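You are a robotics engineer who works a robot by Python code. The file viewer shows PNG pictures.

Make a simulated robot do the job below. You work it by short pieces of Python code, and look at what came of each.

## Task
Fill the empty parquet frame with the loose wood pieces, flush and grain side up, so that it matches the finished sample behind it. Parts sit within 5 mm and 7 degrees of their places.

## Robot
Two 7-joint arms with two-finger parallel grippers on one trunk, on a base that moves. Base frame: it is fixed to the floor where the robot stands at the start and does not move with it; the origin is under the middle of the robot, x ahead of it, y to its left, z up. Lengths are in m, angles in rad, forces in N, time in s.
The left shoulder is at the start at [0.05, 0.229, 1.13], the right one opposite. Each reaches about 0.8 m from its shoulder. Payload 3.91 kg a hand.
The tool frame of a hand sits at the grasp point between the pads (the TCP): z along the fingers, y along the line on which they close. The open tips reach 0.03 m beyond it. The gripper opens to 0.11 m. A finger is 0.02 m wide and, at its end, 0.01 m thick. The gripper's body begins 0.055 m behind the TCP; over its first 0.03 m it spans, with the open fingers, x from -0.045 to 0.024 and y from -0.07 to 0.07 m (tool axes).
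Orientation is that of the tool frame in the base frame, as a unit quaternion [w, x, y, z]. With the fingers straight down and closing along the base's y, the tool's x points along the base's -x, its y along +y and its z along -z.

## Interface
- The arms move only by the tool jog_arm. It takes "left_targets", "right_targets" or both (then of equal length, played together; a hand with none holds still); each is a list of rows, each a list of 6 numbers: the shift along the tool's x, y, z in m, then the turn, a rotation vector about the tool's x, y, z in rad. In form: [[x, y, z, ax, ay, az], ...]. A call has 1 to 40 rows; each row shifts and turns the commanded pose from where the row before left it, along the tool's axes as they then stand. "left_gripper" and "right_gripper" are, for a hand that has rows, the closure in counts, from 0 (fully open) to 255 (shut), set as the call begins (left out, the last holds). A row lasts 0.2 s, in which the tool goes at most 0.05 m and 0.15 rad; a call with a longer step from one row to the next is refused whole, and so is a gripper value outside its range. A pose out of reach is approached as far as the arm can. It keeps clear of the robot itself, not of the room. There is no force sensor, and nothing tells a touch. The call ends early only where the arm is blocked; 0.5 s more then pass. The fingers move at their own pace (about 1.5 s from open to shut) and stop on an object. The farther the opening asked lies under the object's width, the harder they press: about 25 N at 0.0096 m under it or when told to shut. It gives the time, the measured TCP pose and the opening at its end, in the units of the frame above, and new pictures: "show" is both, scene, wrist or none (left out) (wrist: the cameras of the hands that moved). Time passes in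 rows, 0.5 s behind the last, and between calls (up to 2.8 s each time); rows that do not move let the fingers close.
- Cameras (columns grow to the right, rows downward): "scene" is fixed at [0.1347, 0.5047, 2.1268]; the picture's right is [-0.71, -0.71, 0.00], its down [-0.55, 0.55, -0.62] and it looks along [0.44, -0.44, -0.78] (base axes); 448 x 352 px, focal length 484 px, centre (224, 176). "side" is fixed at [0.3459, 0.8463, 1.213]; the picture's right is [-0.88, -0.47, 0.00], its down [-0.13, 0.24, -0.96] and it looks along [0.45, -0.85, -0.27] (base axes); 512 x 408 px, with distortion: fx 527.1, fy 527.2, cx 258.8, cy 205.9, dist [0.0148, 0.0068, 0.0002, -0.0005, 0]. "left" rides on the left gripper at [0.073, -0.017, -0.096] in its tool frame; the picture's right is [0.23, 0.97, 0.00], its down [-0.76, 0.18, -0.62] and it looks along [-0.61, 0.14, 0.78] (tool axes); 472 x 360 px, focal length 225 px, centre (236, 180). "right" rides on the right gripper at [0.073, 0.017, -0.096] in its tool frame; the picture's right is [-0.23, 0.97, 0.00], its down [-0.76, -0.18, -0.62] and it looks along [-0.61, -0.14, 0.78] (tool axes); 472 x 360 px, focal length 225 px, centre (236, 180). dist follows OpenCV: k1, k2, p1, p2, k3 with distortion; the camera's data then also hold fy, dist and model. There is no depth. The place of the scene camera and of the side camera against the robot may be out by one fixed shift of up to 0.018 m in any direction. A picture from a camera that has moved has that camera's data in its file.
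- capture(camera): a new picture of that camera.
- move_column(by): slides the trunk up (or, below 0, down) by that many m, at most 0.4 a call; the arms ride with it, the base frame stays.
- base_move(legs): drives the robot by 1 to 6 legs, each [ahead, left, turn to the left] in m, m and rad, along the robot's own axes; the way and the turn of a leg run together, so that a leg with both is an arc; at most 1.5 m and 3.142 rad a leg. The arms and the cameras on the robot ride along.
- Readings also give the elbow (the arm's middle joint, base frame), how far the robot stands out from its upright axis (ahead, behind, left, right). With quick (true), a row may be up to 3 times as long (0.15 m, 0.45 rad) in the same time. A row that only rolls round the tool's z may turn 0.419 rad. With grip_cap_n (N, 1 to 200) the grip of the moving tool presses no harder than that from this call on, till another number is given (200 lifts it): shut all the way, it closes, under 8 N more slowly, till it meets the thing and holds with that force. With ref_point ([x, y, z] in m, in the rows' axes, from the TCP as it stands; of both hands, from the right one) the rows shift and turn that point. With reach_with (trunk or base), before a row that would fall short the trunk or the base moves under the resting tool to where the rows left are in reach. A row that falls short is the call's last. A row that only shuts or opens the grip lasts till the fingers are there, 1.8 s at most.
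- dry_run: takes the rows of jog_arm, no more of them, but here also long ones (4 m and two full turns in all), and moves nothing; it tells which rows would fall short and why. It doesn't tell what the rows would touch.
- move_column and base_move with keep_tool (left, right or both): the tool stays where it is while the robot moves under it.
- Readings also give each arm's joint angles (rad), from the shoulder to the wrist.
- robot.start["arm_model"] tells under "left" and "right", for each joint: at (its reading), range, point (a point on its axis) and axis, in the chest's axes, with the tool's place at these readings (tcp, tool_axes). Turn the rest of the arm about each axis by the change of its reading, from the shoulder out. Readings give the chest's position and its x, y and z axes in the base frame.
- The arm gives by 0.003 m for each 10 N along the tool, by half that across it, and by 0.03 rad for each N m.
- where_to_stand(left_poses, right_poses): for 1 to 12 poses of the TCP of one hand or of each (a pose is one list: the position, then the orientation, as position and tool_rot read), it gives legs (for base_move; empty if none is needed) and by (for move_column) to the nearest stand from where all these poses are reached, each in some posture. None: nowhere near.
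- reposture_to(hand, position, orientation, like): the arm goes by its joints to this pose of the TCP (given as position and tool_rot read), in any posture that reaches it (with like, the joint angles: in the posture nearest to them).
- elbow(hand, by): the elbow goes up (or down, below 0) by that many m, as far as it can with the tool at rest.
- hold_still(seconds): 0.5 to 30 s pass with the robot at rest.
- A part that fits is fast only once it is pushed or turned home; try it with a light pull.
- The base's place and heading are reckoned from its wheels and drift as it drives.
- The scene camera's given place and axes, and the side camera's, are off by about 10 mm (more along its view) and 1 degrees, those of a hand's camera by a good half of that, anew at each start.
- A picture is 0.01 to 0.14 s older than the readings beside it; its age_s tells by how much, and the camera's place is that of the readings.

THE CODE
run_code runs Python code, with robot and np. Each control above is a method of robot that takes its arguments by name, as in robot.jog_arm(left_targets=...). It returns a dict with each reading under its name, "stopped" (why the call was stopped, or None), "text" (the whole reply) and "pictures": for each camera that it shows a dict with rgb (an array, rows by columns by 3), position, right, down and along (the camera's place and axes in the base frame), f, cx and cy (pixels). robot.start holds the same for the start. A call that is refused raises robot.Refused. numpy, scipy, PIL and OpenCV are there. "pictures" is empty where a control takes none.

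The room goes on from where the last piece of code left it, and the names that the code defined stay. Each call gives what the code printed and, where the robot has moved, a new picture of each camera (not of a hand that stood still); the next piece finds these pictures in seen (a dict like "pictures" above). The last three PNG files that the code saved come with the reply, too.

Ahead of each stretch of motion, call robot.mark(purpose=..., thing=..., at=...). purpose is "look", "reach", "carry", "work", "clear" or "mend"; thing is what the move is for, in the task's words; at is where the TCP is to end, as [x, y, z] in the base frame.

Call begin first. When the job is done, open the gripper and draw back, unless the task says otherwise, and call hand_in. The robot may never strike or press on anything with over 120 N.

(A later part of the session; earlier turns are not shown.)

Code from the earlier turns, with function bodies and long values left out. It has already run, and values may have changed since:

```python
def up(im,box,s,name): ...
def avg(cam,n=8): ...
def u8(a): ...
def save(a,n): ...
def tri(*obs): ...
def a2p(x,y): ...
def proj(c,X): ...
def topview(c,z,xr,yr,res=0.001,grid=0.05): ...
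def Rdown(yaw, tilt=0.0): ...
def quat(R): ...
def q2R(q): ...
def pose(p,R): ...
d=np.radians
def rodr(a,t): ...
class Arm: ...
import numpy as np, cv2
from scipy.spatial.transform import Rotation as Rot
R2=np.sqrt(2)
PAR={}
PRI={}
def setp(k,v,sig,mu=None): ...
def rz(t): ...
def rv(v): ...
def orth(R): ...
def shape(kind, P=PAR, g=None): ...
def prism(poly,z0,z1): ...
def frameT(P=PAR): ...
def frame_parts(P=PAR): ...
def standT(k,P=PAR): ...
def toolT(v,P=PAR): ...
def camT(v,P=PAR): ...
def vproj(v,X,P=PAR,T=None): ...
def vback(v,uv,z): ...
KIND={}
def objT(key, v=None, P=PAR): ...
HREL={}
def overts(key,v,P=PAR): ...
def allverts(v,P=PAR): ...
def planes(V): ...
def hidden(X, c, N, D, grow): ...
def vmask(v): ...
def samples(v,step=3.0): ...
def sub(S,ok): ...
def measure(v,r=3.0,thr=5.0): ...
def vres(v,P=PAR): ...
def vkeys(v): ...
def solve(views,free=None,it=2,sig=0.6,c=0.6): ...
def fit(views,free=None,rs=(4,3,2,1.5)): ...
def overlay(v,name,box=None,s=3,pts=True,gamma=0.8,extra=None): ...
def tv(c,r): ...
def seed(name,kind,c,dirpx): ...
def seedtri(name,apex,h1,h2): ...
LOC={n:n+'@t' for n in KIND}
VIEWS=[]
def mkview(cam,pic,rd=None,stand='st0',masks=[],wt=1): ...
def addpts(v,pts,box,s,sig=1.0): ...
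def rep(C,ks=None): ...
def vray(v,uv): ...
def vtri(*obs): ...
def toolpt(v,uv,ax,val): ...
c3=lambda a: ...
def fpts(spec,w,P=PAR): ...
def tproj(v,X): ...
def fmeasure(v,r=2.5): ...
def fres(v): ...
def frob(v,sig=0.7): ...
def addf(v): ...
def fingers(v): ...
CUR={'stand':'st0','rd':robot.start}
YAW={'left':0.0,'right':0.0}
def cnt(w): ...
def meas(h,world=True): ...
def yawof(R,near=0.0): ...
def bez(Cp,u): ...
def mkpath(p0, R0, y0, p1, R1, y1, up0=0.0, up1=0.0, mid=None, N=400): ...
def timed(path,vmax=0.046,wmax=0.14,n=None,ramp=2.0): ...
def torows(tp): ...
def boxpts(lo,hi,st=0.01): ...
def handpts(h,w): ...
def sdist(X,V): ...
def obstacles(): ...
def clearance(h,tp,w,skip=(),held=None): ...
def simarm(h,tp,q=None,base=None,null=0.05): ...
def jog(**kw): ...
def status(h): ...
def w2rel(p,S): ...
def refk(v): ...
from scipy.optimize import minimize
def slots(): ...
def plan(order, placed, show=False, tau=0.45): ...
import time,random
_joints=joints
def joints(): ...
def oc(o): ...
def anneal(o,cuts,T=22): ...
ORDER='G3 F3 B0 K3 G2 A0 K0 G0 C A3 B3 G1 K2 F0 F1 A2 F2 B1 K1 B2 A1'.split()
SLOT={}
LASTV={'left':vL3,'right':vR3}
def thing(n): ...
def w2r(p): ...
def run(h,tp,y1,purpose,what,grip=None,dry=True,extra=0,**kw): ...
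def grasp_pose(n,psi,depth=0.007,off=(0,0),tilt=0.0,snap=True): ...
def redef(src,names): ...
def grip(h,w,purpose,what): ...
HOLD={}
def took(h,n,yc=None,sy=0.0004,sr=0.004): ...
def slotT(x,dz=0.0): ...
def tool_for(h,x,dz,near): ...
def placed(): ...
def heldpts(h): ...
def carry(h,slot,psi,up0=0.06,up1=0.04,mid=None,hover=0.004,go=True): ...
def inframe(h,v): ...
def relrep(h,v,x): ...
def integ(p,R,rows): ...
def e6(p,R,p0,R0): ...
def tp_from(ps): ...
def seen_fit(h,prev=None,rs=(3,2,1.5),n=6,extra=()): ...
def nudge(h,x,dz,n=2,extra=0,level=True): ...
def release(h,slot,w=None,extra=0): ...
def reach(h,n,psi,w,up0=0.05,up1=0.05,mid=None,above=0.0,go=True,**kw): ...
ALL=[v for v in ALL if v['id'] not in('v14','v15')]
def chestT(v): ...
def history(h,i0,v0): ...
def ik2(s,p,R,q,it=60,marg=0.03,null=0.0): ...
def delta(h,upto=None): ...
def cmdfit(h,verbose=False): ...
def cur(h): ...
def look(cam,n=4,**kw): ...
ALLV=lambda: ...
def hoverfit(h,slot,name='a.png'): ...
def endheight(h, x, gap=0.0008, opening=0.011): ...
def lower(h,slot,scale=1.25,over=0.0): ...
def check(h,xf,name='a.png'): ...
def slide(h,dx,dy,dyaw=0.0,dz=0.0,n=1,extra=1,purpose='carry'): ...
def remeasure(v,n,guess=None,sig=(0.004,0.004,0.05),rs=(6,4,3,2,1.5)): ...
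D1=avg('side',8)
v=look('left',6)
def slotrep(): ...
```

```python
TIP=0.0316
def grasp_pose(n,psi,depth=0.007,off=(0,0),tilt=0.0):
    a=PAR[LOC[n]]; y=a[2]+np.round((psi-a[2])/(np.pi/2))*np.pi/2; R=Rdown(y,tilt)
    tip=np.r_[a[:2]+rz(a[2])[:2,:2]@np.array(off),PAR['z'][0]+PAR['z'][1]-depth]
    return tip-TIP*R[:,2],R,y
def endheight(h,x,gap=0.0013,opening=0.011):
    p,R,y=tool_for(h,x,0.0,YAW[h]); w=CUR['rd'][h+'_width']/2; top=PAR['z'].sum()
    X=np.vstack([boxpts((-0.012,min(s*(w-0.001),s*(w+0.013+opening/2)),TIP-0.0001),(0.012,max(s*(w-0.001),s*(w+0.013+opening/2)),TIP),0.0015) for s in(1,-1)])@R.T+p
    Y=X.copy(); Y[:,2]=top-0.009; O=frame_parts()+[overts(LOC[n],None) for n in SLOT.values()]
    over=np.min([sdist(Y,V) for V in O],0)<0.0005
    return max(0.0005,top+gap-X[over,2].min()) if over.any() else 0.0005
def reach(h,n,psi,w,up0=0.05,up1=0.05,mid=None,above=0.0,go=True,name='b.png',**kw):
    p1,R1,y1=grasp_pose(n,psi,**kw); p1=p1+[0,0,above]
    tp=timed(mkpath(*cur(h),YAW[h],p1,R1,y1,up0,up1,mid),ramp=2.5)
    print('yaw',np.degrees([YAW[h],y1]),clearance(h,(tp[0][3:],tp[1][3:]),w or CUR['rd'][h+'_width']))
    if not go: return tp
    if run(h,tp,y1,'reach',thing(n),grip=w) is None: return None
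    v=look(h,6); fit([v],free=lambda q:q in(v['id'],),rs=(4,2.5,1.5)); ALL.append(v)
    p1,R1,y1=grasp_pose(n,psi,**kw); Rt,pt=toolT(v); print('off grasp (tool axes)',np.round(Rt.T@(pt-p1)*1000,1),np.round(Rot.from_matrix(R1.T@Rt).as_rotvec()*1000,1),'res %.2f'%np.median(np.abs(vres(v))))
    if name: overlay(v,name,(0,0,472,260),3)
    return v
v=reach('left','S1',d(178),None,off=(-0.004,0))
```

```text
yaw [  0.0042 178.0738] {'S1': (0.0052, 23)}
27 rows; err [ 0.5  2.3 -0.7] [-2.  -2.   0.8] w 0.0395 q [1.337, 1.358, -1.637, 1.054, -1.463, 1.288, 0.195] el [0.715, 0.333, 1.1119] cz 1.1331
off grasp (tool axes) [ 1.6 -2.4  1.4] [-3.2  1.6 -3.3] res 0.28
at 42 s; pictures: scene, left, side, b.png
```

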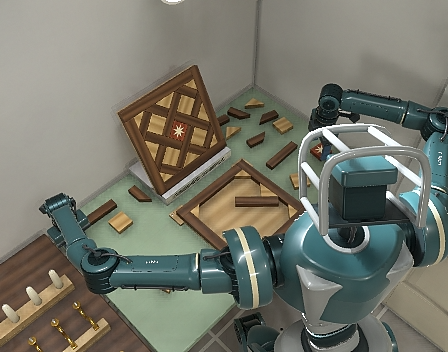

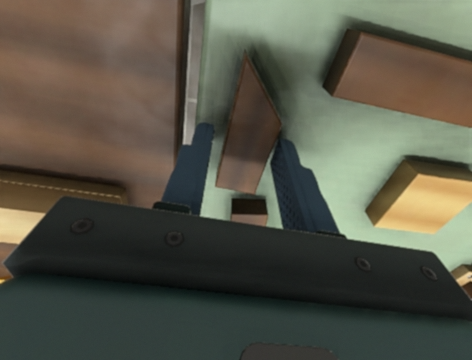

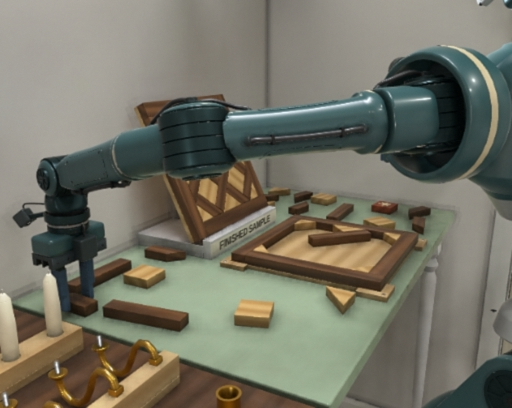

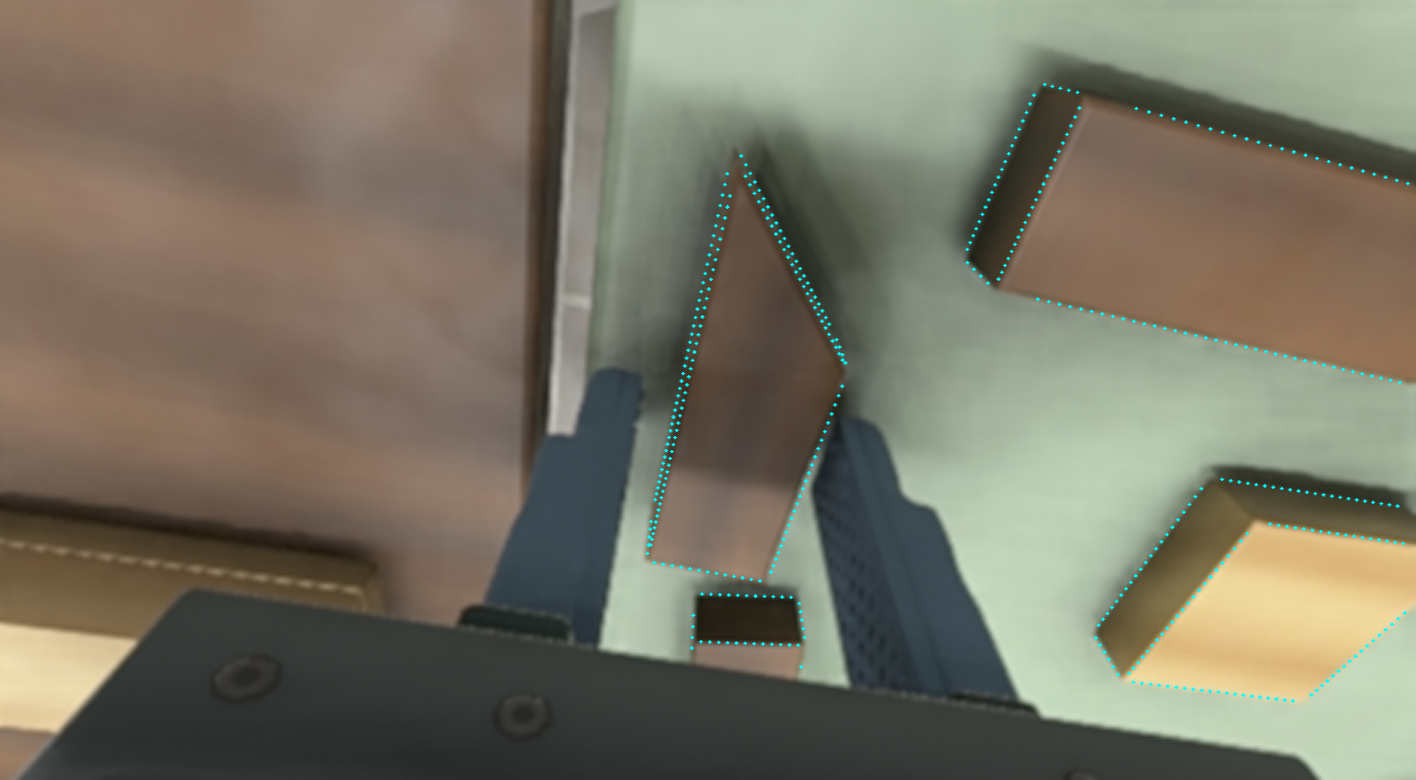

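```python
src4=r'''
from scipy.optimize import linprog
def contacts(slot):
    SLT,J=joints(); pl=placed(); out=[]
    for a,b,nv,pt,gap,wt in J:
        if slot not in(a,b): continue
        o=b if a==slot else a; n=nv if a==slot else -nv
        if o in SLT and o not in pl: continue
        if o in pl:
            dd=np.array(pl[o])-SLT[o][1]; dd[2]=(dd[2]+np.pi/4)%(np.pi/2)-np.pi/4; r=pt-SLT[o][1][:2]*1000
            gap=gap+n@dd[:2]*1000+dd[2]*(r[0]*n[1]-r[1]*n[0])
        r=pt-SLT[slot][1][:2]*1000
        out.append(dict(o=o,n=n,r=r,gap=gap,wt=wt,c=np.array([n[0],n[1],(r[0]*n[1]-r[1]*n[0])/1000])))
    return out
def gaps(slot,x):
    e=(np.array(x)-joints()[0][slot][1]); e[2]=(e[2]+np.pi/4)%(np.pi/2)-np.pi/4; e=e*1000; D={}
    for c in contacts(slot): D.setdefault(c['o'],[]).append(round(float(c['gap']-c['c']@e),1))
    return D
def tiltplan(slot,vert,entry=2.3,over=0.3,low=1.6,high=1.0,verbose=True):
    # vert: index of the corner that goes in first
    SLT,J=joints(); kind,x0=SLT[slot]; V=shape(kind)@rz(x0[2])[:2,:2].T*1000; m=len(V); P=V[vert]
    ns=[]
    for i in(vert-1,vert):
        e=V[(i+1)%m]-V[i]; e/=np.linalg.norm(e); ns.append(np.array([e[1],-e[0]]))
    CT=contacts(slot); xf=plan(ORDER,placed())[0][slot][1]; ef=(xf-x0)*1000; yaw=ef[2]
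    g0=[]
    for n in ns:
        g=[c['gap']-c['c'][2]*yaw for c in CT if c['n']@n>0.99 and c['wt']==1]; g0.append(min(g) if g else n@ef[:2]+0.3)
    ov=np.broadcast_to(over,2); N=np.array(ns); o1=np.linalg.solve(N,np.array(g0)-entry); o2=np.linalg.solve(N,np.array(g0)+ov)
    bad=[c for c in CT if max(c['n']@n for n in ns)<0.99 and c['gap']-c['c']@np.r_[o1,yaw]<1.5 and np.linalg.norm(c['r']-P)>8]
    cons=[dict(type='ineq',fun=lambda t,c=c:(t@(c['r']-P))/100-low-high) for c in bad]
    t=minimize(lambda t:t@t,np.zeros(2),constraints=cons,method='SLSQP').x/100 if bad else np.zeros(2)
    x1=x0+np.r_[o1,yaw]/1000; x2=x0+np.r_[o2,yaw]/1000; hc=(-low-t@P)/1000; lowest=hc+(V@t).min()/1000
    if verbose:
        print(slot,'tilt deg',np.round(np.degrees(t),1),'corner heights',np.round(hc*1000+V@t,1),'entry',np.round(o1,1),'seat',np.round(o2,1),'end',np.round(ef,1))
        print('  gaps entry',gaps(slot,x1)); print('  gaps seat',gaps(slot,x2)); print('  gaps end',gaps(slot,xf))
    return dict(x1=x1,x2=x2,xf=xf,t=t,hc=hc,lowest=lowest)
def tool_for(h,x,dz,near,tilt=(0,0)):
    k=LOC[HOLD[h]]; a=PAR[k]; Rr=rv(a[3:])@HREL[k]; kind=KIND[HOLD[h]]; th=PAR['z'][1]; Rf,_=frameT()
    Rl=rv(Rf@np.array([tilt[1],-tilt[0],0.])); best=None
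    for m in ([0] if kind in('short','tri') else [0,1,2,3] if HOLD[h]=='ST' else [0,2]):
        Rp,tp_=slotT(np.array(x)+[0,0,m*np.pi/2],dz); Rp=Rl@Rp; tp_=tp_-[0,0,th]+th*Rp[:,2]; Rt=Rp@Rr.T; y=yawof(Rt,near)
        if best is None or abs(y-near)<abs(best[2]-near): best=(tp_-Rt@a[:3],Rt,y)
    return best
def carry(h,slot,psi,up0=0.06,up1=0.04,mid=None,hover=0.004,go=True,tilt=None,**kw):
    n=HOLD[h]; th=PAR['z'][1]
    if tilt is None:
        xi,xf,cl=plan(ORDER,placed(),slot)[0][slot]; p1,R1,y1=tool_for(h,xf+(xi-xf)*1.25,th+hover,psi)
    else:
        T=tiltplan(slot,tilt,**kw); p1,R1,y1=tool_for(h,T['x1'],th+hover+T['hc']-T['lowest'],psi,T['t'])
    tp=timed(mkpath(*cur(h),YAW[h],p1,R1,y1,up0,up1,mid),ramp=2.5)
    c=clearance(h,(tp[0][2:-2],tp[1][2:-2]),CUR['rd'][h+'_width'],skip=[n],held=heldpts(h)); print('yaw',np.degrees([YAW[h],y1]),c)
    if go: return run(h,tp,y1,'carry',thing(n))
    return tp
def tiltlower(h,slot,vert,stay=0.0,**kw):
    T=tiltplan(slot,vert,**kw); th=PAR['z'][1]; x1,x2,xf,t,hc=[T[k] for k in('x1','x2','xf','t','hc')]; xe=xf+(x2-xf)*stay
    he=endheight(h,xe); print('end height',he)
    W=[cur(h)]+[tool_for(h,x,dz,YAW[h],tt)[:2] for x,dz,tt in(
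        (x1,th+hc+0.0012,t),(x1,th+hc,t),((x1+x2)/2,th+hc,t),(x2,th+hc,t),(x2,th+hc-0.0008,t*0.9),
        (x2,th-0.0032,t*0.55),((x2*2+xe)/3,(th-0.0032+he)/2,t*0.2),(xe,he+0.0006,t*0.03),(xe,he,t*0))]
    run(h,tp_from(W),YAW[h],'carry',thing(HOLD[h]),dry=False,extra=1)
    return xf
'''
open('ins.py','w').write(src4); exec(src4)
grip('left',0.020,'reach','short mitred bar'); v=took('left','S1'); overlay(v,'b.png',(0,0,472,260),3)
carry('left','B0',d(135),tilt=2,over=(0.0,0.4),go=False);
```

```text
t 43.3 w 0.0285 [0.9998, 0.286, 0.8416]
in hand [-0.006  -0.0001  0.0233  0.     -0.0005 -0.0009] +- [0.0004 0.0002 0.0004 0.0039 0.0058 0.0032]
B0 tilt deg [3.6 7.4] corner heights [ 5.   1.  -1.6  1. ] entry [1.5 1.2] seat [ 0.9 -1.5] end [ 0.1 -0.3  4.6]
  gaps entry {'G3': [0.3, 0.3], 'F3': [2.4, 2.3], 'w3': [2.3, 2.5], 'w7': [0.9, 0.9]}
  gaps seat {'G3': [1.8, 1.8], 'F3': [0.1, -0.0], 'w3': [-0.4, -0.2], 'w7': [-0.6, -0.6]}
  gaps end {'G3': [0.3, 0.3], 'F3': [0.3, 0.2], 'w3': [0.8, 1.0], 'w7': [0.9, 0.9]}
yaw [178.0738 134.8903] {'L2': (0.0132, 0), 'L1': (0.0176, 0)}
at 43 s; pictures: scene, left, side, b.png
```

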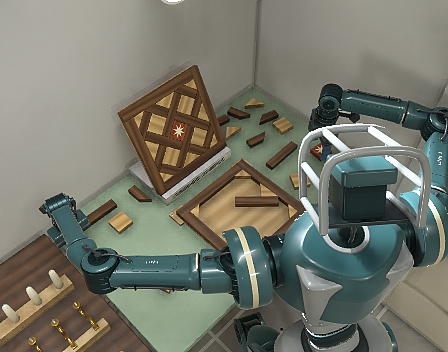

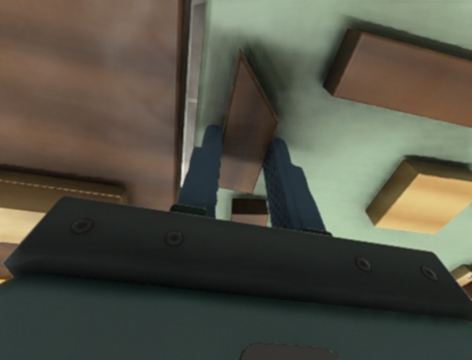

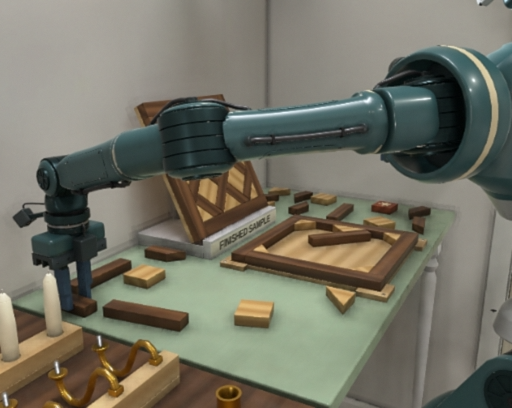

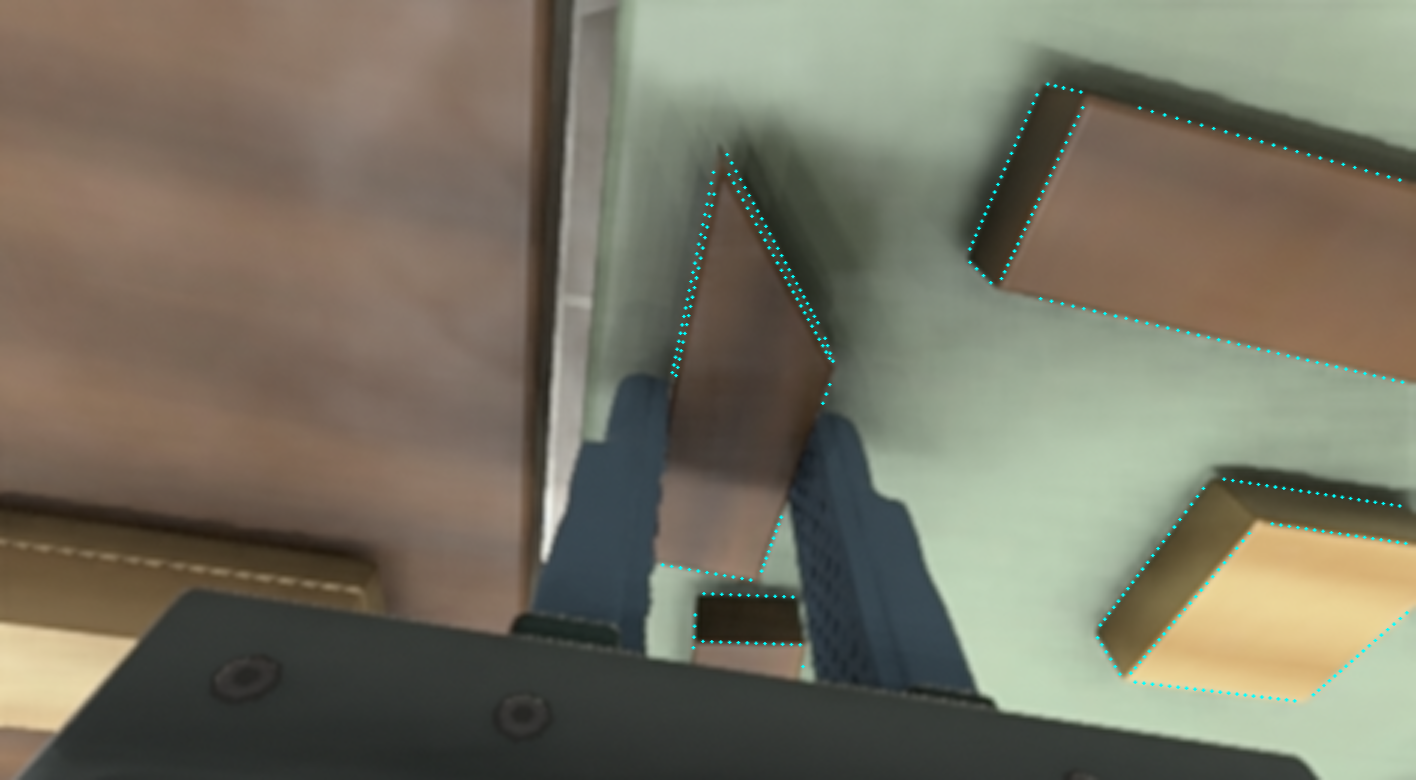

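```python
NOM={'dim':np.array([0.086*2*R2,0.030,0.001]),'fdim':np.array([0.086*2*R2+0.001,0.3082,0.0389,0.0005])}
_slots=slots; sv={k:PAR[k].copy() for k in NOM}
for k in NOM: PAR[k]=NOM[k].copy()
SLOTS=_slots(); slots=lambda:SLOTS; JC=_joints()
for k in NOM: PAR[k]=sv[k]
def tiltplan(slot,vert,walls=None,entry=2.3,over=0.3,low=1.6,high=1.0,verbose=True,yaw=None):
    SLT,J=joints(); kind,x0=SLT[slot]; V=shape(kind,NOM)@rz(x0[2])[:2,:2].T*1000; m=len(V); P=V[vert]; CT=contacts(slot); ns=[]
    if walls: ns=[[c['n'] for c in CT if c['o']==w][0] for w in walls]
    else:
        for i in(vert-1,vert):
            e=V[(i+1)%m]-V[i]; e/=np.linalg.norm(e); ns.append(np.array([e[1],-e[0]]))
    xf=plan(ORDER,placed())[0][slot][1]; ef=(xf-x0)*1000; yaw=ef[2] if yaw is None else yaw; g0=[]
    for n in ns:
        g=[c['gap']-c['c'][2]*yaw for c in CT if c['n']@n>0.99 and (c['wt']==1 or c['o'] in (walls or []))]; g0.append(min(g) if g else n@ef[:2]+0.3)
    N=np.array(ns); o1=np.linalg.solve(N,np.array(g0)-np.array(entry)); o2=np.linalg.solve(N,np.array(g0)+np.array(over))
    bad=[c for c in CT if max(c['n']@n for n in ns)<0.99 and c['gap']-c['c']@np.r_[o1,yaw]<1.6 and np.linalg.norm(c['r']-P)>8]
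    cons=[dict(type='ineq',fun=lambda t,c=c:(t@(c['r']-P))/100-low-high) for c in bad]
    t=minimize(lambda t:t@t,np.zeros(2),constraints=cons,method='SLSQP').x/100 if bad else np.zeros(2)
    x1=x0+np.r_[o1,yaw]/1000; x2=x0+np.r_[o2,yaw]/1000; hc=(-low-t@P)/1000; lowest=hc+(V@t).min()/1000
    if verbose:
        print(slot,'tilt deg',np.round(np.degrees(t),1),'corner heights',np.round(hc*1000+V@t,1),'entry',np.round(o1,1),'seat',np.round(o2,1),'end',np.round(ef,1))
        print('  gaps entry',gaps(slot,x1)); print('  gaps seat',gaps(slot,x2)); print('  gaps end',gaps(slot,xf))
    return dict(x1=x1,x2=x2,xf=xf,t=t,hc=hc,lowest=lowest)
slotrep()
KW=dict(walls=('w7','w3'),entry=(2.3,3.6),over=(0.2,-0.4),low=2.0)
carry('left','B0',d(135),tilt=3,up0=0.07,up1=0.05,mid=[np.array([0.80,0.02,0.93])],**KW)
v=hoverfit('left','B0'); T=tiltplan('B0',3,verbose=False,**KW); relrep('left',v,T['x1']);
```

```text
G3 [ 0.7 -0.3  3.9]; F3 [ 0.4 -0.   5.8]
B0 tilt deg [-1.4  1.4] corner heights [ 1.  1. -1. -2.] entry [1.8 2.6] seat [ 2.1 -0.6] end [ 0.  -0.4  2.2]
  gaps entry {'G3': [-0.3, -0.3], 'F3': [3.8, 3.6], 'w3': [3.6, 3.7], 'w7': [2.3, 2.3]}
  gaps seat {'G3': [2.2, 2.2], 'F3': [1.8, 1.6], 'w3': [0.4, 0.5], 'w7': [-0.2, -0.2]}
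  gaps end {'G3': [0.6, 0.5], 'F3': [0.4, 0.2], 'w3': [0.6, 0.7], 'w7': [1.4, 1.4]}
yaw [178.0738 134.9361] {'L2': (0.0169, 0)}
17 rows; err [-1.1 -0.4  0.3] [-3.   0.3  1.1] w 0.0285 q [1.431, 0.346, -1.606, 1.513, -1.672, 1.499, 0.934] el [0.7878, 0.0394, 1.0918] cz 1.136
in hand [-0.0059 -0.0001  0.0232  0.0001 -0.0016 -0.0027] res held 0.24 rest 0.32
[[-0.6 -0.7 -0.6 -2.  -1.7  0.8]]
piece off target mm/mrad [-0.17 -1.37  2.39] above floor 23.92 tilt [ 23.9 -24.1]
at 47 s; pictures: scene, left, side, a.png
```

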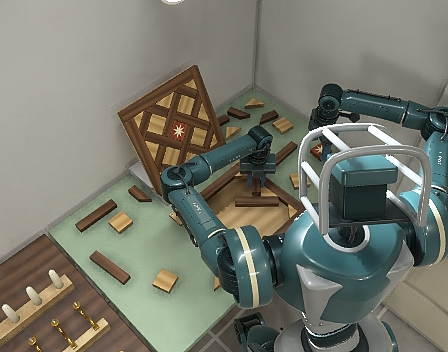

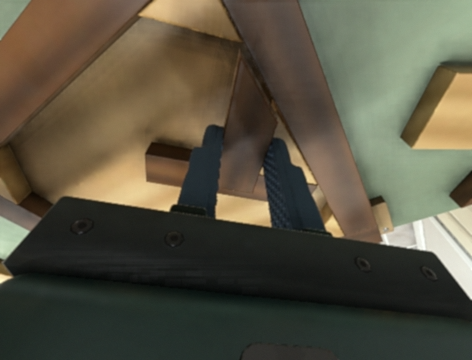

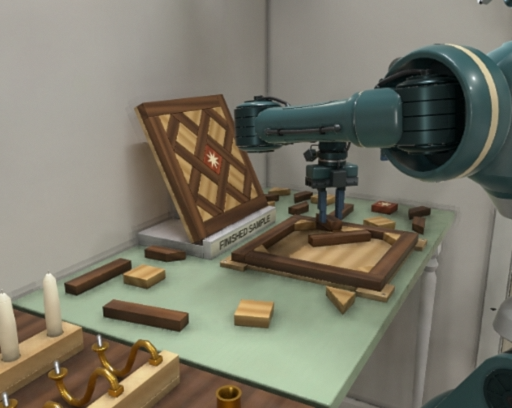

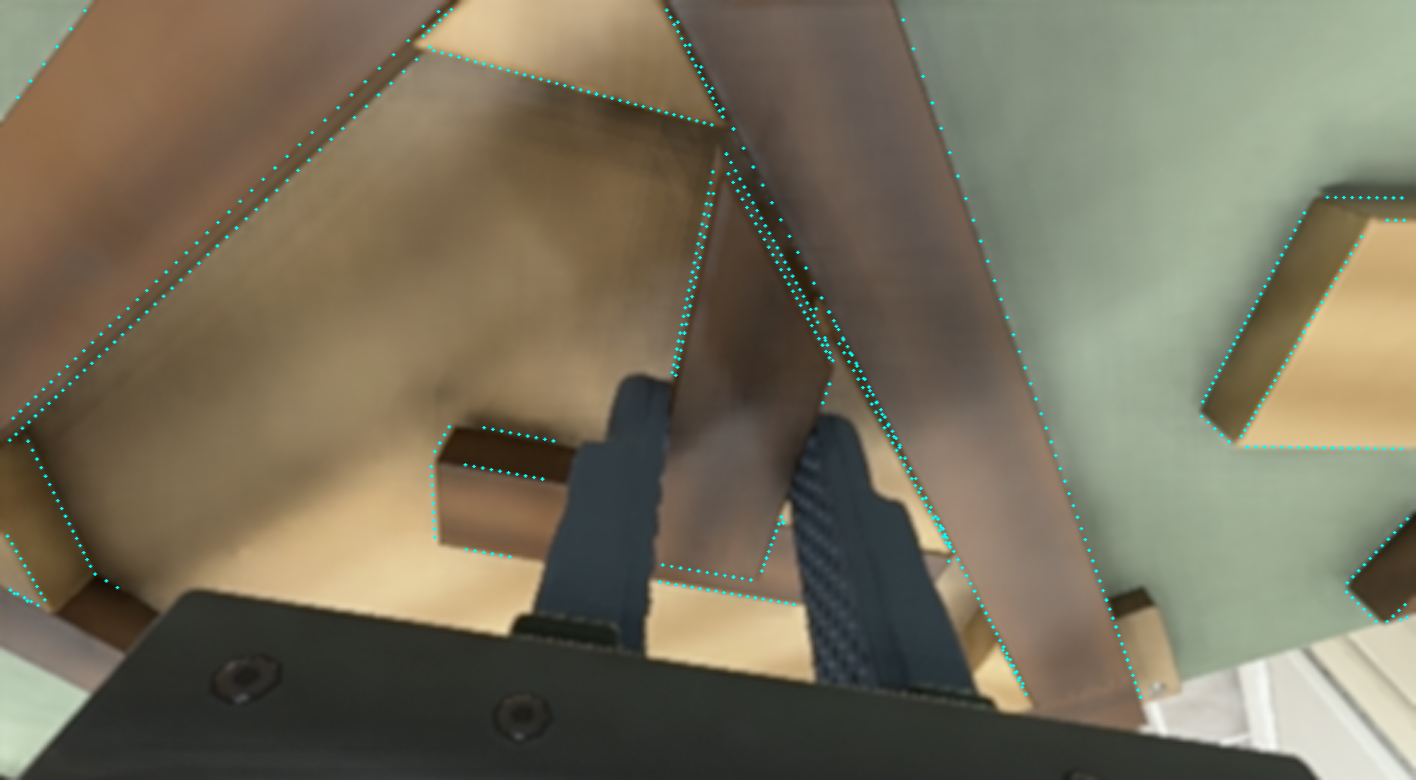

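```python
def ba(rs=(2,1.5),views=None,show=True):
    t0=time.time(); C=fit(views or ALL,rs=rs)
    if show: rep(C,['ch','dim','z','fdim','fz','frame','cam_left','cam_right',CUR['stand']]); print([(v['id'],round(float(np.median(np.abs(vres(v)))),2)) for v in ALL[-8:]],round(time.time()-t0))
ba((3,2,1.5)); slotrep()
v=ALL[-1]; print(PAR[v['id']]); overlay(v,'a.png',(0,0,472,260),3); overlay(v,'b.png',(0,0,472,260),3,pts=False,gamma=0.6); cmdfit('left',8); T=tiltplan('B0',3,**KW); relrep('left',v,T['x1']);
```

```text
ch [0.0001 0.0006 0.0006] +- [0.     0.0001 0.0001]
dim [0.2425 0.0298 0.0007] +- [0.0004 0.0001 0.0001]
z [0.7999 0.0185 0.0089] +- [0.0005 0.0001 0.0001]
fdim [0.2442 0.3082 0.0393 0.0005] +- [0.0002 0.0002 0.0002 0.0001]
fz [0.0001] +- [0.0001]
frame [ 0.7194 -0.159  -0.002 ] +- [0.0003 0.0004 0.0011]
cam_left [-0.0031 -0.0037 -0.0008 -0.0023 -0.0068  0.0018 -0.0006  0.0006 -0.834  -0.4544] +- [0.0002 0.0001 0.0004 0.0009 0.0006 0.0005 0.0011 0.0006 0.1731 0.2201]
cam_right [ 0.0076 -0.0026 -0.0032  0.0019  0.012  -0.0024 -0.0016  0.0003 -0.3245  0.1232] +- [0.0002 0.0002 0.0004 0.0013 0.0011 0.0008 0.0014 0.0011 0.2408 0.2535]
st1 [-0.0012  0.0003  0.0015  0.    ] +- [0.0004 0.0004 0.0009 0.0004]
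[('v24', 0.17), ('v25', 0.2), ('v26', 0.19), ('v27', 0.18), ('v28', 0.16), ('v29', 0.15), ('v30', 0.11), ('v31', 0.25)] 18
G3 [-0.1 -0.5  4. ]; F3 [-0.1  0.   9.3]
[ 0.0003 -0.0007 -0.0001 -0.0006 -0.0007 -0.0008]
[[ 1.2 -0.4 -0.4  0.9  3.2 -2.7]
 [ 0.2 -0.9 -0.2  3.8 -0.1 -1.1]
 [ 0.3 -1.1 -0.1  3.7  0.3  0.3]
 [-0.2  0.9 -0.5 -0.5  3.9 -5.7]
 [-0.8  0.6  0.2 -1.  -0.8 -0.3]
 [-0.9  0.2  1.3  4.7 -1.3  2.1]
 [ 0.9  1.4 -0.1 -1.9 -1.4  2.5]
 [-0.7 -0.6 -0.4 -3.1 -1.2  0.6]]
B0 tilt deg [-1.4  1.4] corner heights [ 1.  1. -1. -2.] entry [1.8 2.6] seat [ 2.1 -0.6] end [-0.2 -0.5  1.2]
  gaps entry {'G3': [0.2, 0.1], 'F3': [4.2, 3.8], 'w3': [3.6, 3.6], 'w7': [2.3, 2.3]}
  gaps seat {'G3': [2.7, 2.6], 'F3': [2.2, 1.8], 'w3': [0.4, 0.4], 'w7': [-0.2, -0.2]}
  gaps end {'G3': [1.0, 0.9], 'F3': [0.7, 0.2], 'w3': [0.5, 0.6], 'w7': [1.5, 1.5]}
piece off target mm/mrad [-0.35 -1.48  2.82] above floor 24.31 tilt [ 25.  -23.2]
at 47 s; pictures: a.png, b.png
```

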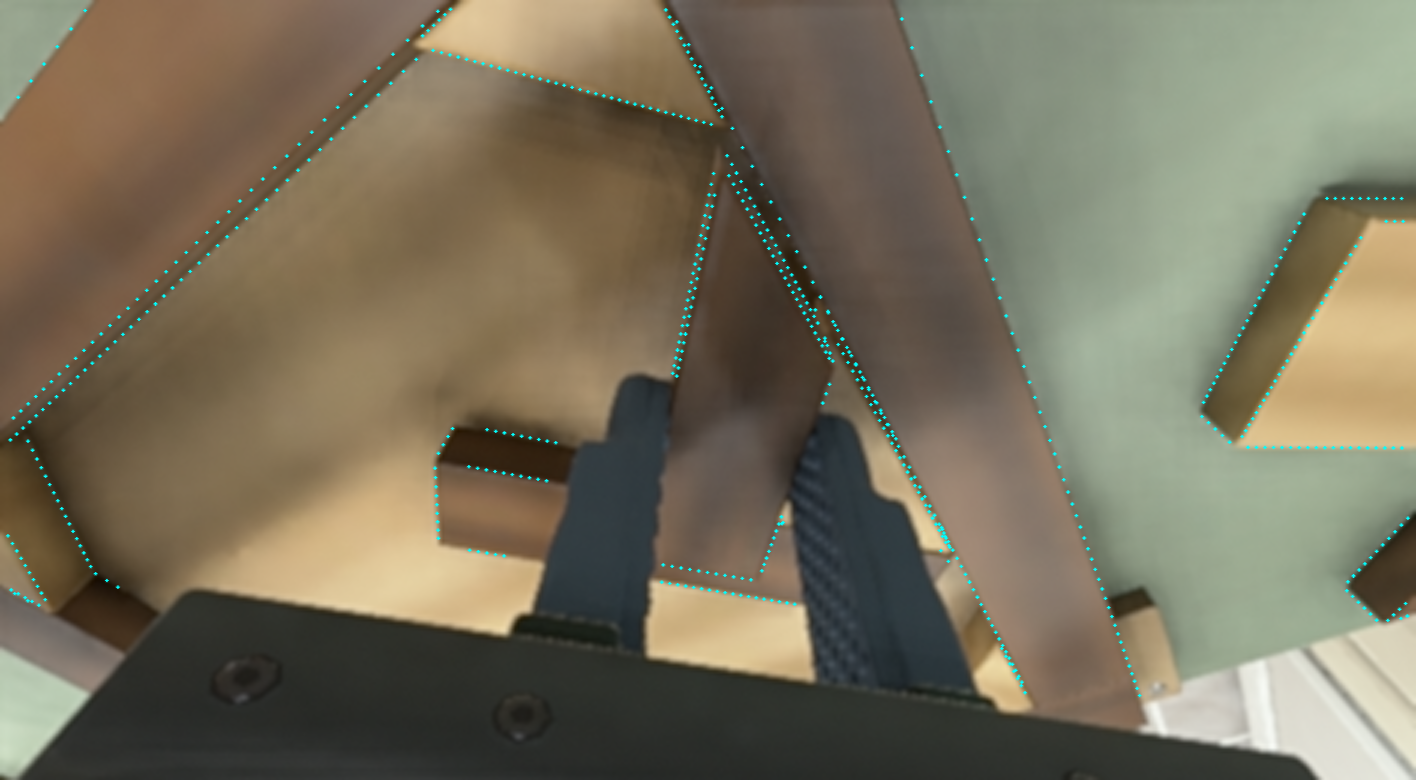

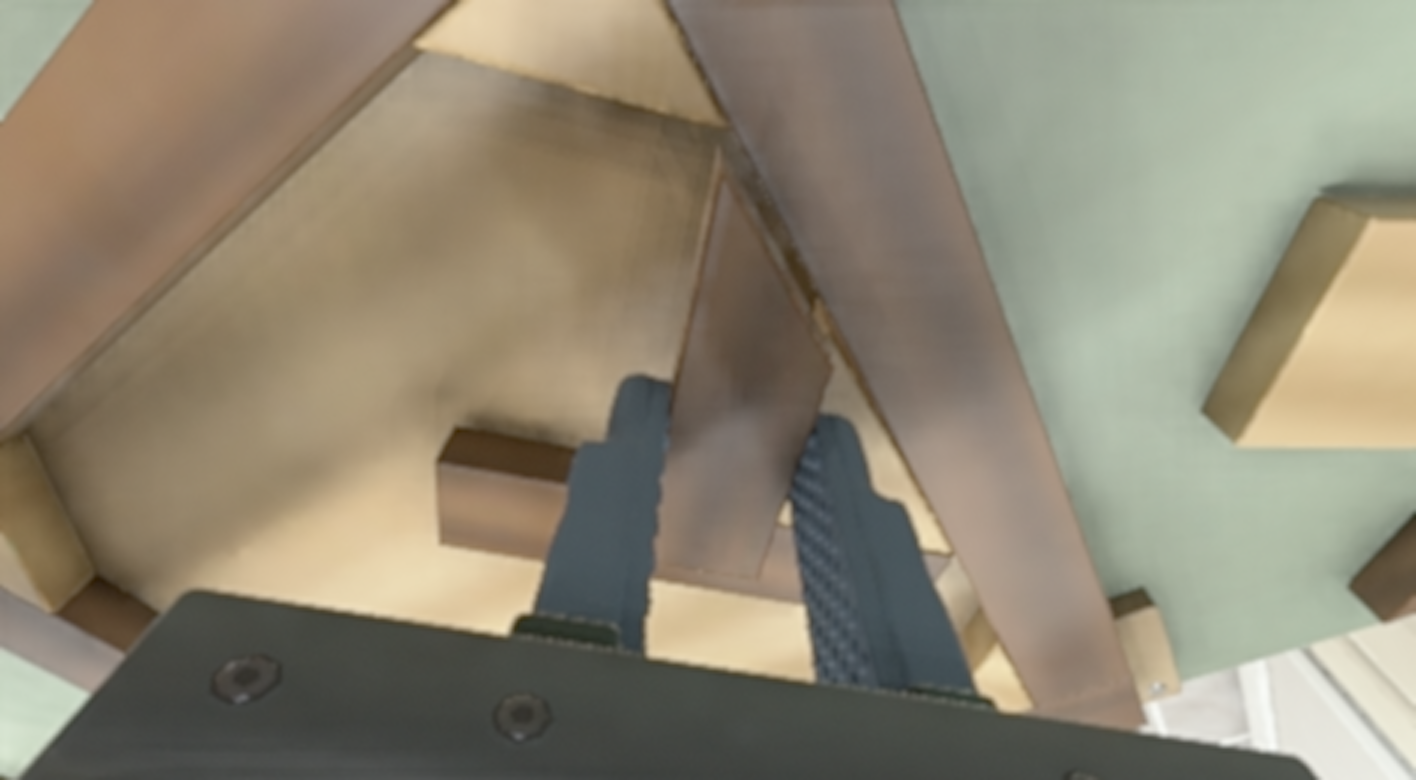

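```python
for c in('left','right','scene','side'):
    PRI['cam_'+c][0][8:]=-0.5; PRI['cam_'+c][1][8:]=0.2
ba((1.5,)); v=ALL[-1]
v['rgb']=avg('left',16)['rgb'].astype(np.float32); v.pop('spl',None)
a=overlay(v,None,(40,0,170,90),9,gamma=0.6); b=overlay(v,None,(40,0,170,90),9,pts=False,gamma=0.6); save(np.vstack([a,b]),'a.png')
S=measure(v,3); r=vres(v)
for o in np.unique(S['o']):
    for i,j in sorted(set(zip(S['i'][S['o']==o],S['j'][S['o']==o]))):
        m=(S['i']==i)&(S['j']==j); print(o,(['f']*8+v['objs'])[o],i,j,S['ty'][m][0],m.sum(),np.round(S['uv'][m].mean(0)),'%.2f %.2f g%.0f'%(np.median(r[m]),np.std(r[m]),np.median(S['g'][m])))
```

```text
ch [0.0001 0.0006 0.0006] +- [0.     0.0001 0.0001]
dim [0.2425 0.0298 0.0007] +- [0.0004 0.0001 0.0001]
z [0.8002 0.0185 0.0089] +- [0.0005 0.0001 0.0001]
fdim [0.2442 0.3082 0.0393 0.0005] +- [0.0002 0.0002 0.0002 0.0001]
fz [0.0001] +- [0.0001]
frame [ 0.7193 -0.159  -0.0019] +- [0.0003 0.0004 0.0011]
cam_left [-0.0031 -0.0037 -0.0007 -0.0018 -0.0069  0.0018 -0.0012  0.0005 -0.8406 -0.668 ] +- [0.0002 0.0001 0.0004 0.0008 0.0006 0.0005 0.001  0.0006 0.1454 0.17  ]
cam_right [ 0.0076 -0.0026 -0.003   0.0035  0.0111 -0.0025 -0.0022  0.0006 -0.5802 -0.3661] +- [0.0002 0.0002 0.0004 0.0012 0.001  0.0008 0.0014 0.0011 0.179  0.1841]
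st1 [-0.0014  0.0002  0.0017  0.0003] +- [0.0004 0.0004 0.0009 0.0004]
[('v24', 0.16), ('v25', 0.2), ('v26', 0.18), ('v27', 0.18), ('v28', 0.17), ('v29', 0.16), ('v30', 0.11), ('v31', 0.25)] 7
0 f 1 2 0 5 [14. 21.] 0.10 0.03 g42
0 f 3 0 1 40 [64. 81.] 0.27 0.17 g13
0 f 7 4 2 45 [64. 89.] -0.06 0.57 g23
1 f 11 8 1 2 [  7. 199.] 0.03 0.05 g29
1 f 15 12 2 2 [ 33. 192.] -1.55 1.21 g11
3 f 25 26 0 48 [349. 144.] 0.05 0.52 g24
3 f 27 24 0 41 [292. 134.] 1.01 0.70 g21
4 f 34 32 1 9 [  9. 190.] 1.05 0.38 g25
4 f 37 35 2 17 [ 20. 168.] -0.46 0.75 g9
6 f 45 46 1 4 [338. 224.] 0.18 0.03 g70
7 f 50 51 1 16 [232.  22.] 0.83 0.29 g35
7 f 51 52 0 5 [144.   8.] 0.23 0.04 g73
7 f 52 50 0 36 [191.  29.] 0.06 0.32 g34
10 L3@f29m65 73 74 1 9 [167. 157.] 0.37 0.06 g35
10 L3@f29m65 73 77 3 1 [314. 176.] -1.11 0.00 g22
10 L3@f29m65 74 75 0 9 [145. 168.] 0.01 0.12 g55
10 L3@f29m65 74 78 3 4 [148. 146.] -0.28 0.05 g57
10 L3@f29m65 75 72 0 20 [226. 195.] 0.03 0.08 g62
10 L3@f29m65 77 78 2 8 [172. 145.] 0.27 0.10 g17
15 Q4@t 113 114 1 3 [464.  73.] -0.13 0.02 g54
15 Q4@t 114 115 1 29 [432. 114.] -0.09 0.17 g61
15 Q4@t 115 112 0 19 [441. 149.] -0.06 0.06 g35
15 Q4@t 115 119 3 5 [405. 143.] -0.68 0.06 g57
15 Q4@t 117 118 2 10 [454.  66.] 1.91 0.88 g10
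15 Q4@t 118 119 2 26 [416. 104.] -0.03 0.08 g35
17 T1@f27 128 129 1 1 [274. 113.] 0.07 0.00 g6
17 T1@f27 130 128 1 22 [295. 144.] 0.51 0.37 g50
17 T1@f27 131 132 2 1 [271. 103.] -0.22 0.00 g21
17 T1@f27 133 131 2 15 [286. 123.] -0.80 0.78 g16
21 S1@hl30 152 153 0 7 [235. 190.] -0.18 0.27 g7
21 S1@hl30 153 154 0 10 [260. 172.] -0.17 0.28 g19
21 S1@hl30 154 155 1 20 [260.  90.] 0.24 1.00 g9
21 S1@hl30 154 158 3 2 [275. 115.] -0.84 1.15 g14
21 S1@hl30 155 152 1 19 [231.  95.] -0.19 0.67 g23
21 S1@hl30 158 159 2 22 [258.  82.] -0.14 0.63 g15
21 S1@hl30 159 156 2 13 [232.  83.] -0.69 0.75 g16
26 S6@t 194 195 1 1 [462. 206.] 0.84 0.00 g86
26 S6@t 195 192 0 1 [466. 206.] 0.03 0.00 g81
26 S6@t 195 199 3 6 [453. 201.] -0.68 0.05 g73
26 S6@t 198 199 2 10 [458. 184.] 0.12 0.13 g49
at 47 s; pictures: a.png
```

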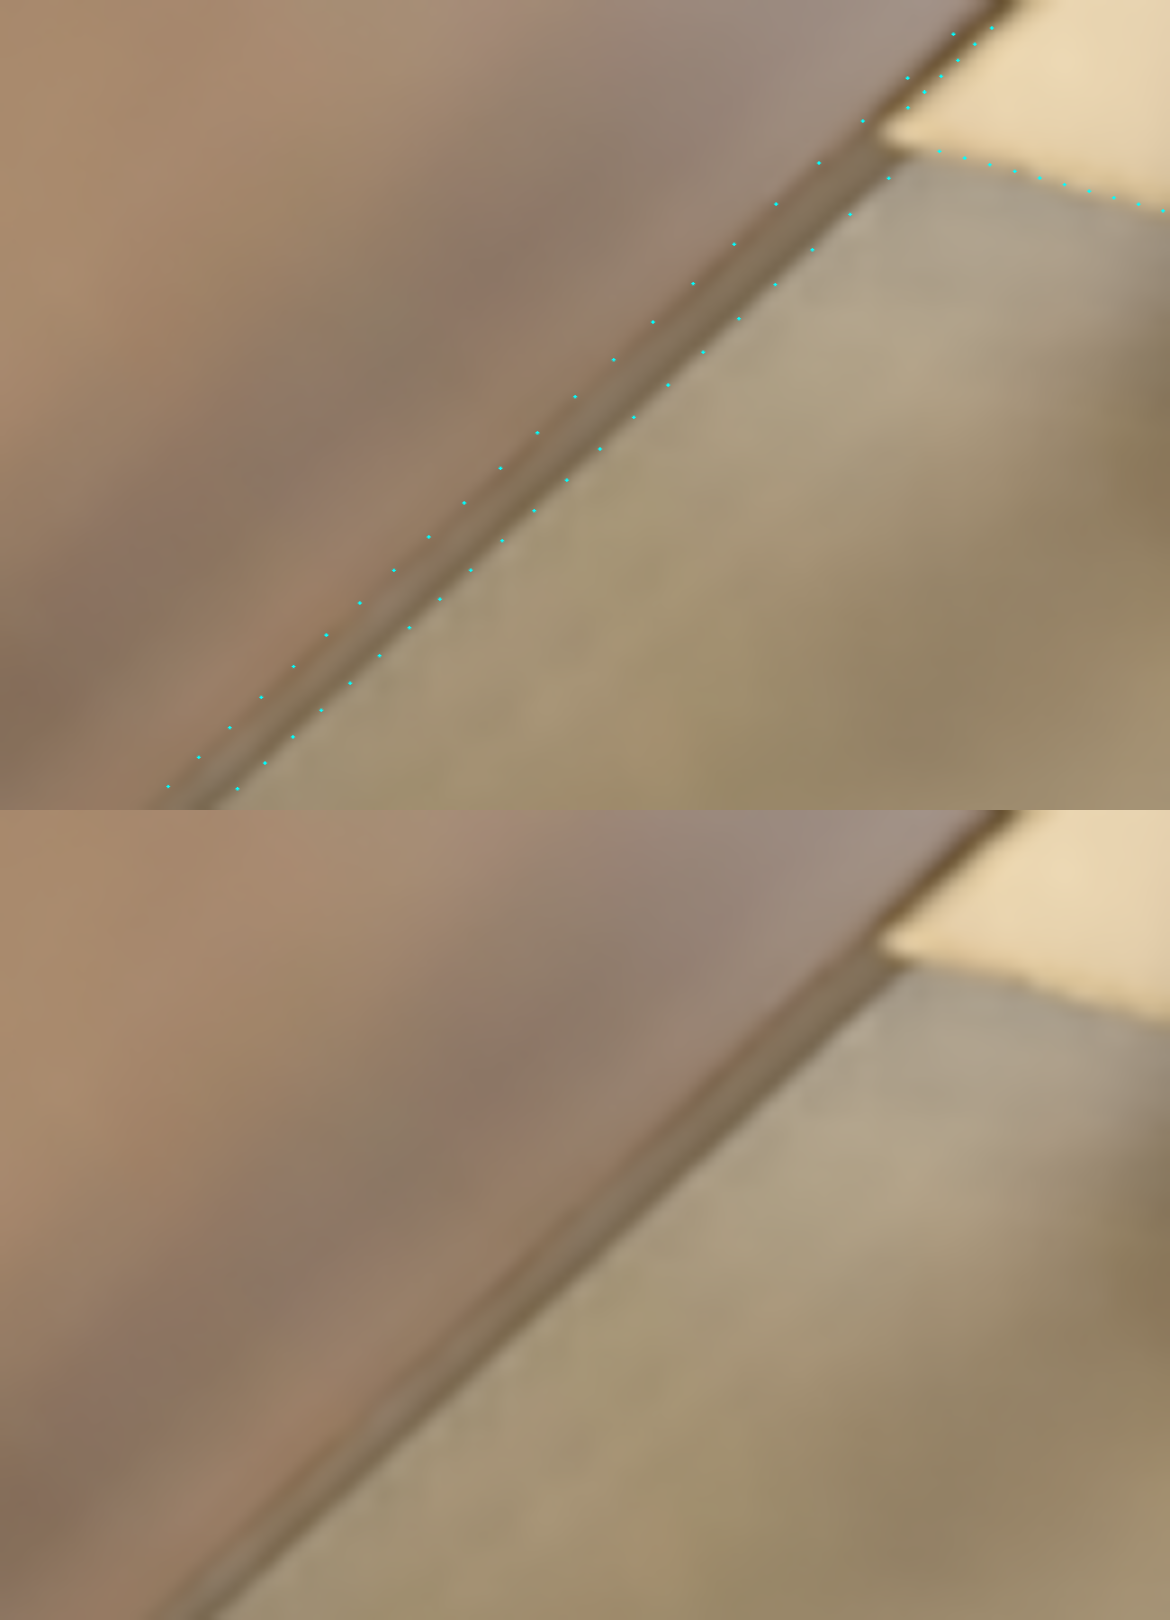

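```python
xf=tiltlower('left','B0',3,**KW); v=check('left',xf); print(gaps('B0',inframe('left',v)[0]))
```

```text
B0 tilt deg [-1.4  1.4] corner heights [ 1.  1. -1. -2.] entry [1.8 2.6] seat [ 2.1 -0.6] end [-0.2 -0.5  1.1]
  gaps entry {'G3': [0.2, 0.1], 'F3': [4.2, 3.8], 'w3': [3.6, 3.6], 'w7': [2.3, 2.3]}
  gaps seat {'G3': [2.7, 2.6], 'F3': [2.2, 1.8], 'w3': [0.4, 0.4], 'w7': [-0.2, -0.2]}
  gaps end {'G3': [1.0, 0.9], 'F3': [0.7, 0.2], 'w3': [0.5, 0.6], 'w7': [1.5, 1.5]}
end height 0.009886966212419246
10 rows; err [ 1.3  0.4 -0.6] [-0.6 -4.6  1.7] w 0.0285 q [1.41, 0.351, -1.625, 1.538, -1.728, 1.454, 0.955] el [0.7853, 0.0417, 1.0851] cz 1.136
res held 0.60 rest 0.21
piece off target mm/mrad [ 1.18 -0.11 -0.79] above floor 10.42 tilt [-4.3  2.5]
[[ 0.9 -0.   0.2 -2.1 -3.8 -1. ]]
{'G3': [1.9, 1.8], 'F3': [1.5, 1.0], 'w3': [0.4, 0.4], 'w7': [0.6, 0.6]}
at 49 s; pictures: scene, left, side, a.png
```

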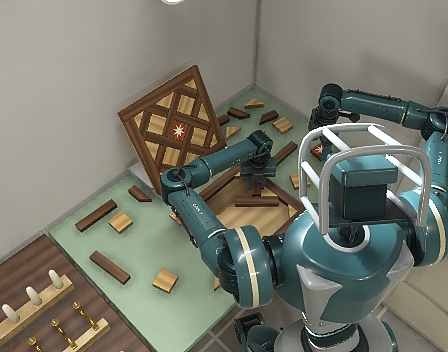

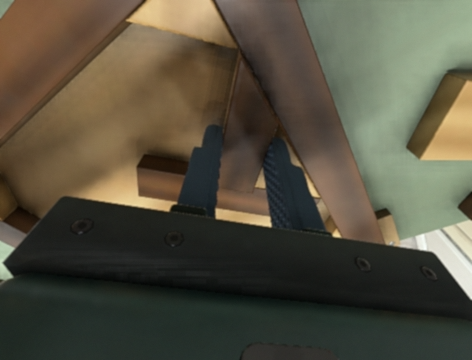

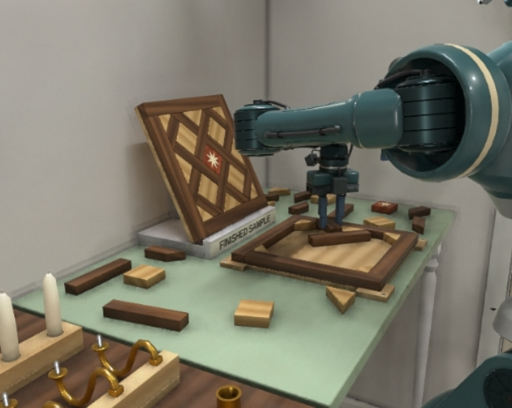

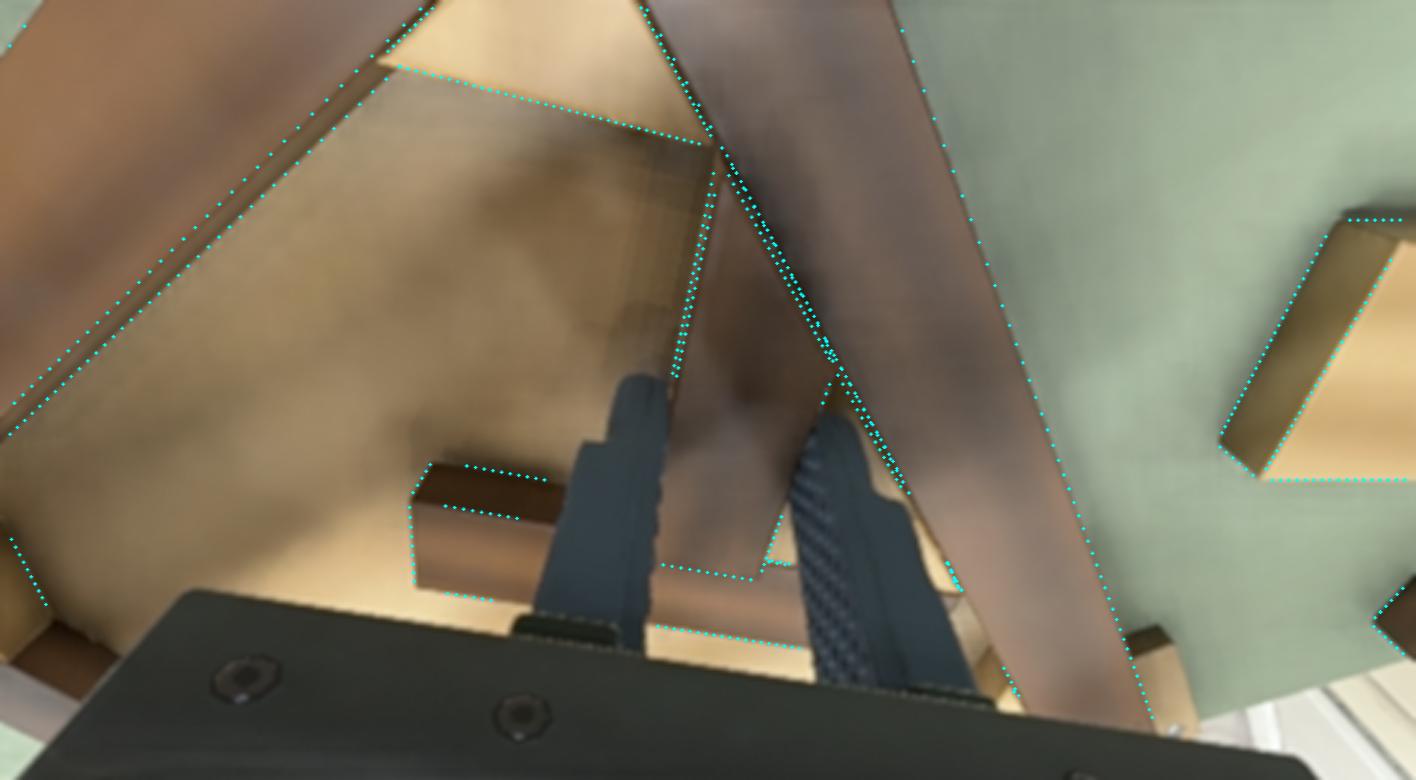

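```python
slide('left',-0.0011,0,0,0); v=check('left',xf,None); print(gaps('B0',inframe('left',v)[0]))
def release(h,slot,w=None,name='a.png'):
    n=HOLD[h]; a,dz,tl=inframe(h,LASTV[h]); 
    grip(h,w or CUR['rd'][h+'_width']+0.009,'clear',thing(n))
    k=n+'@f'+str(len(VIEWS)); setp(k,a,[0.0008,0.0008,0.012]); LOC[n]=k; SLOT[slot]=n; HOLD[h]=None
    v=look(h,8); fit([v],free=lambda q:q==v['id'],rs=(2.5,)); C=fit([v],free=lambda q:q in(v['id'],k),rs=(3,2,1.5)); ALL.append(v)
    print(slot,'moved on release',np.round((PAR[k]-a)*1000,2)); objres(v); slotrep()
    if name: save(np.vstack([overlay(v,None,(60,0,412,240),3),overlay(v,None,(60,0,412,240),3,pts=False,gamma=0.65)]),name)
    return v
def objres(v):
    S=measure(v,3.5); r=vres(v); o=[]
    for s,n in SLOT.items():
        if LOC[n] in v['objs']:
            m=(S['o']==8+v['objs'].index(LOC[n]))&(S['g']>12)&(S['gap']>3)
            if m.sum()>4: o.append('%s %d %.2f'%(s,m.sum(),np.median(np.abs(r[m]))))
    print('edge misfit px:','; '.join(o)); measure(v,1.5)
v=release('left','B0')
```

```text
2 rows; err [0.2 0.8 0.7] [-0.2 -4.   1.4] w 0.0285 q [1.41, 0.353, -1.623, 1.541, -1.726, 1.456, 0.96] el [0.7853, 0.0417, 1.0851] cz 1.136
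res held 0.46 rest 0.21
piece off target mm/mrad [-0.28  0.11  0.57] above floor 10.76 tilt [-4.7  3.2]
[[ 0.4  0.2  0.4 -2.4 -3.6  0.2]]
{'G3': [0.7, 0.7], 'F3': [0.5, 0.1], 'w3': [0.6, 0.7], 'w7': [1.8, 1.8]}
t 50.7 w 0.037 [0.7535, -0.255, 0.8615]
B0 moved on release [ 0.35  0.95 -0.05]
edge misfit px: G3 51 0.27; B0 8 0.82
G3 [-0.1 -0.4  4. ]; F3 [-0.1  0.   8.9]; B0 [-0.1  0.6  1.6]
at 51 s; pictures: scene, left, side, a.png
```

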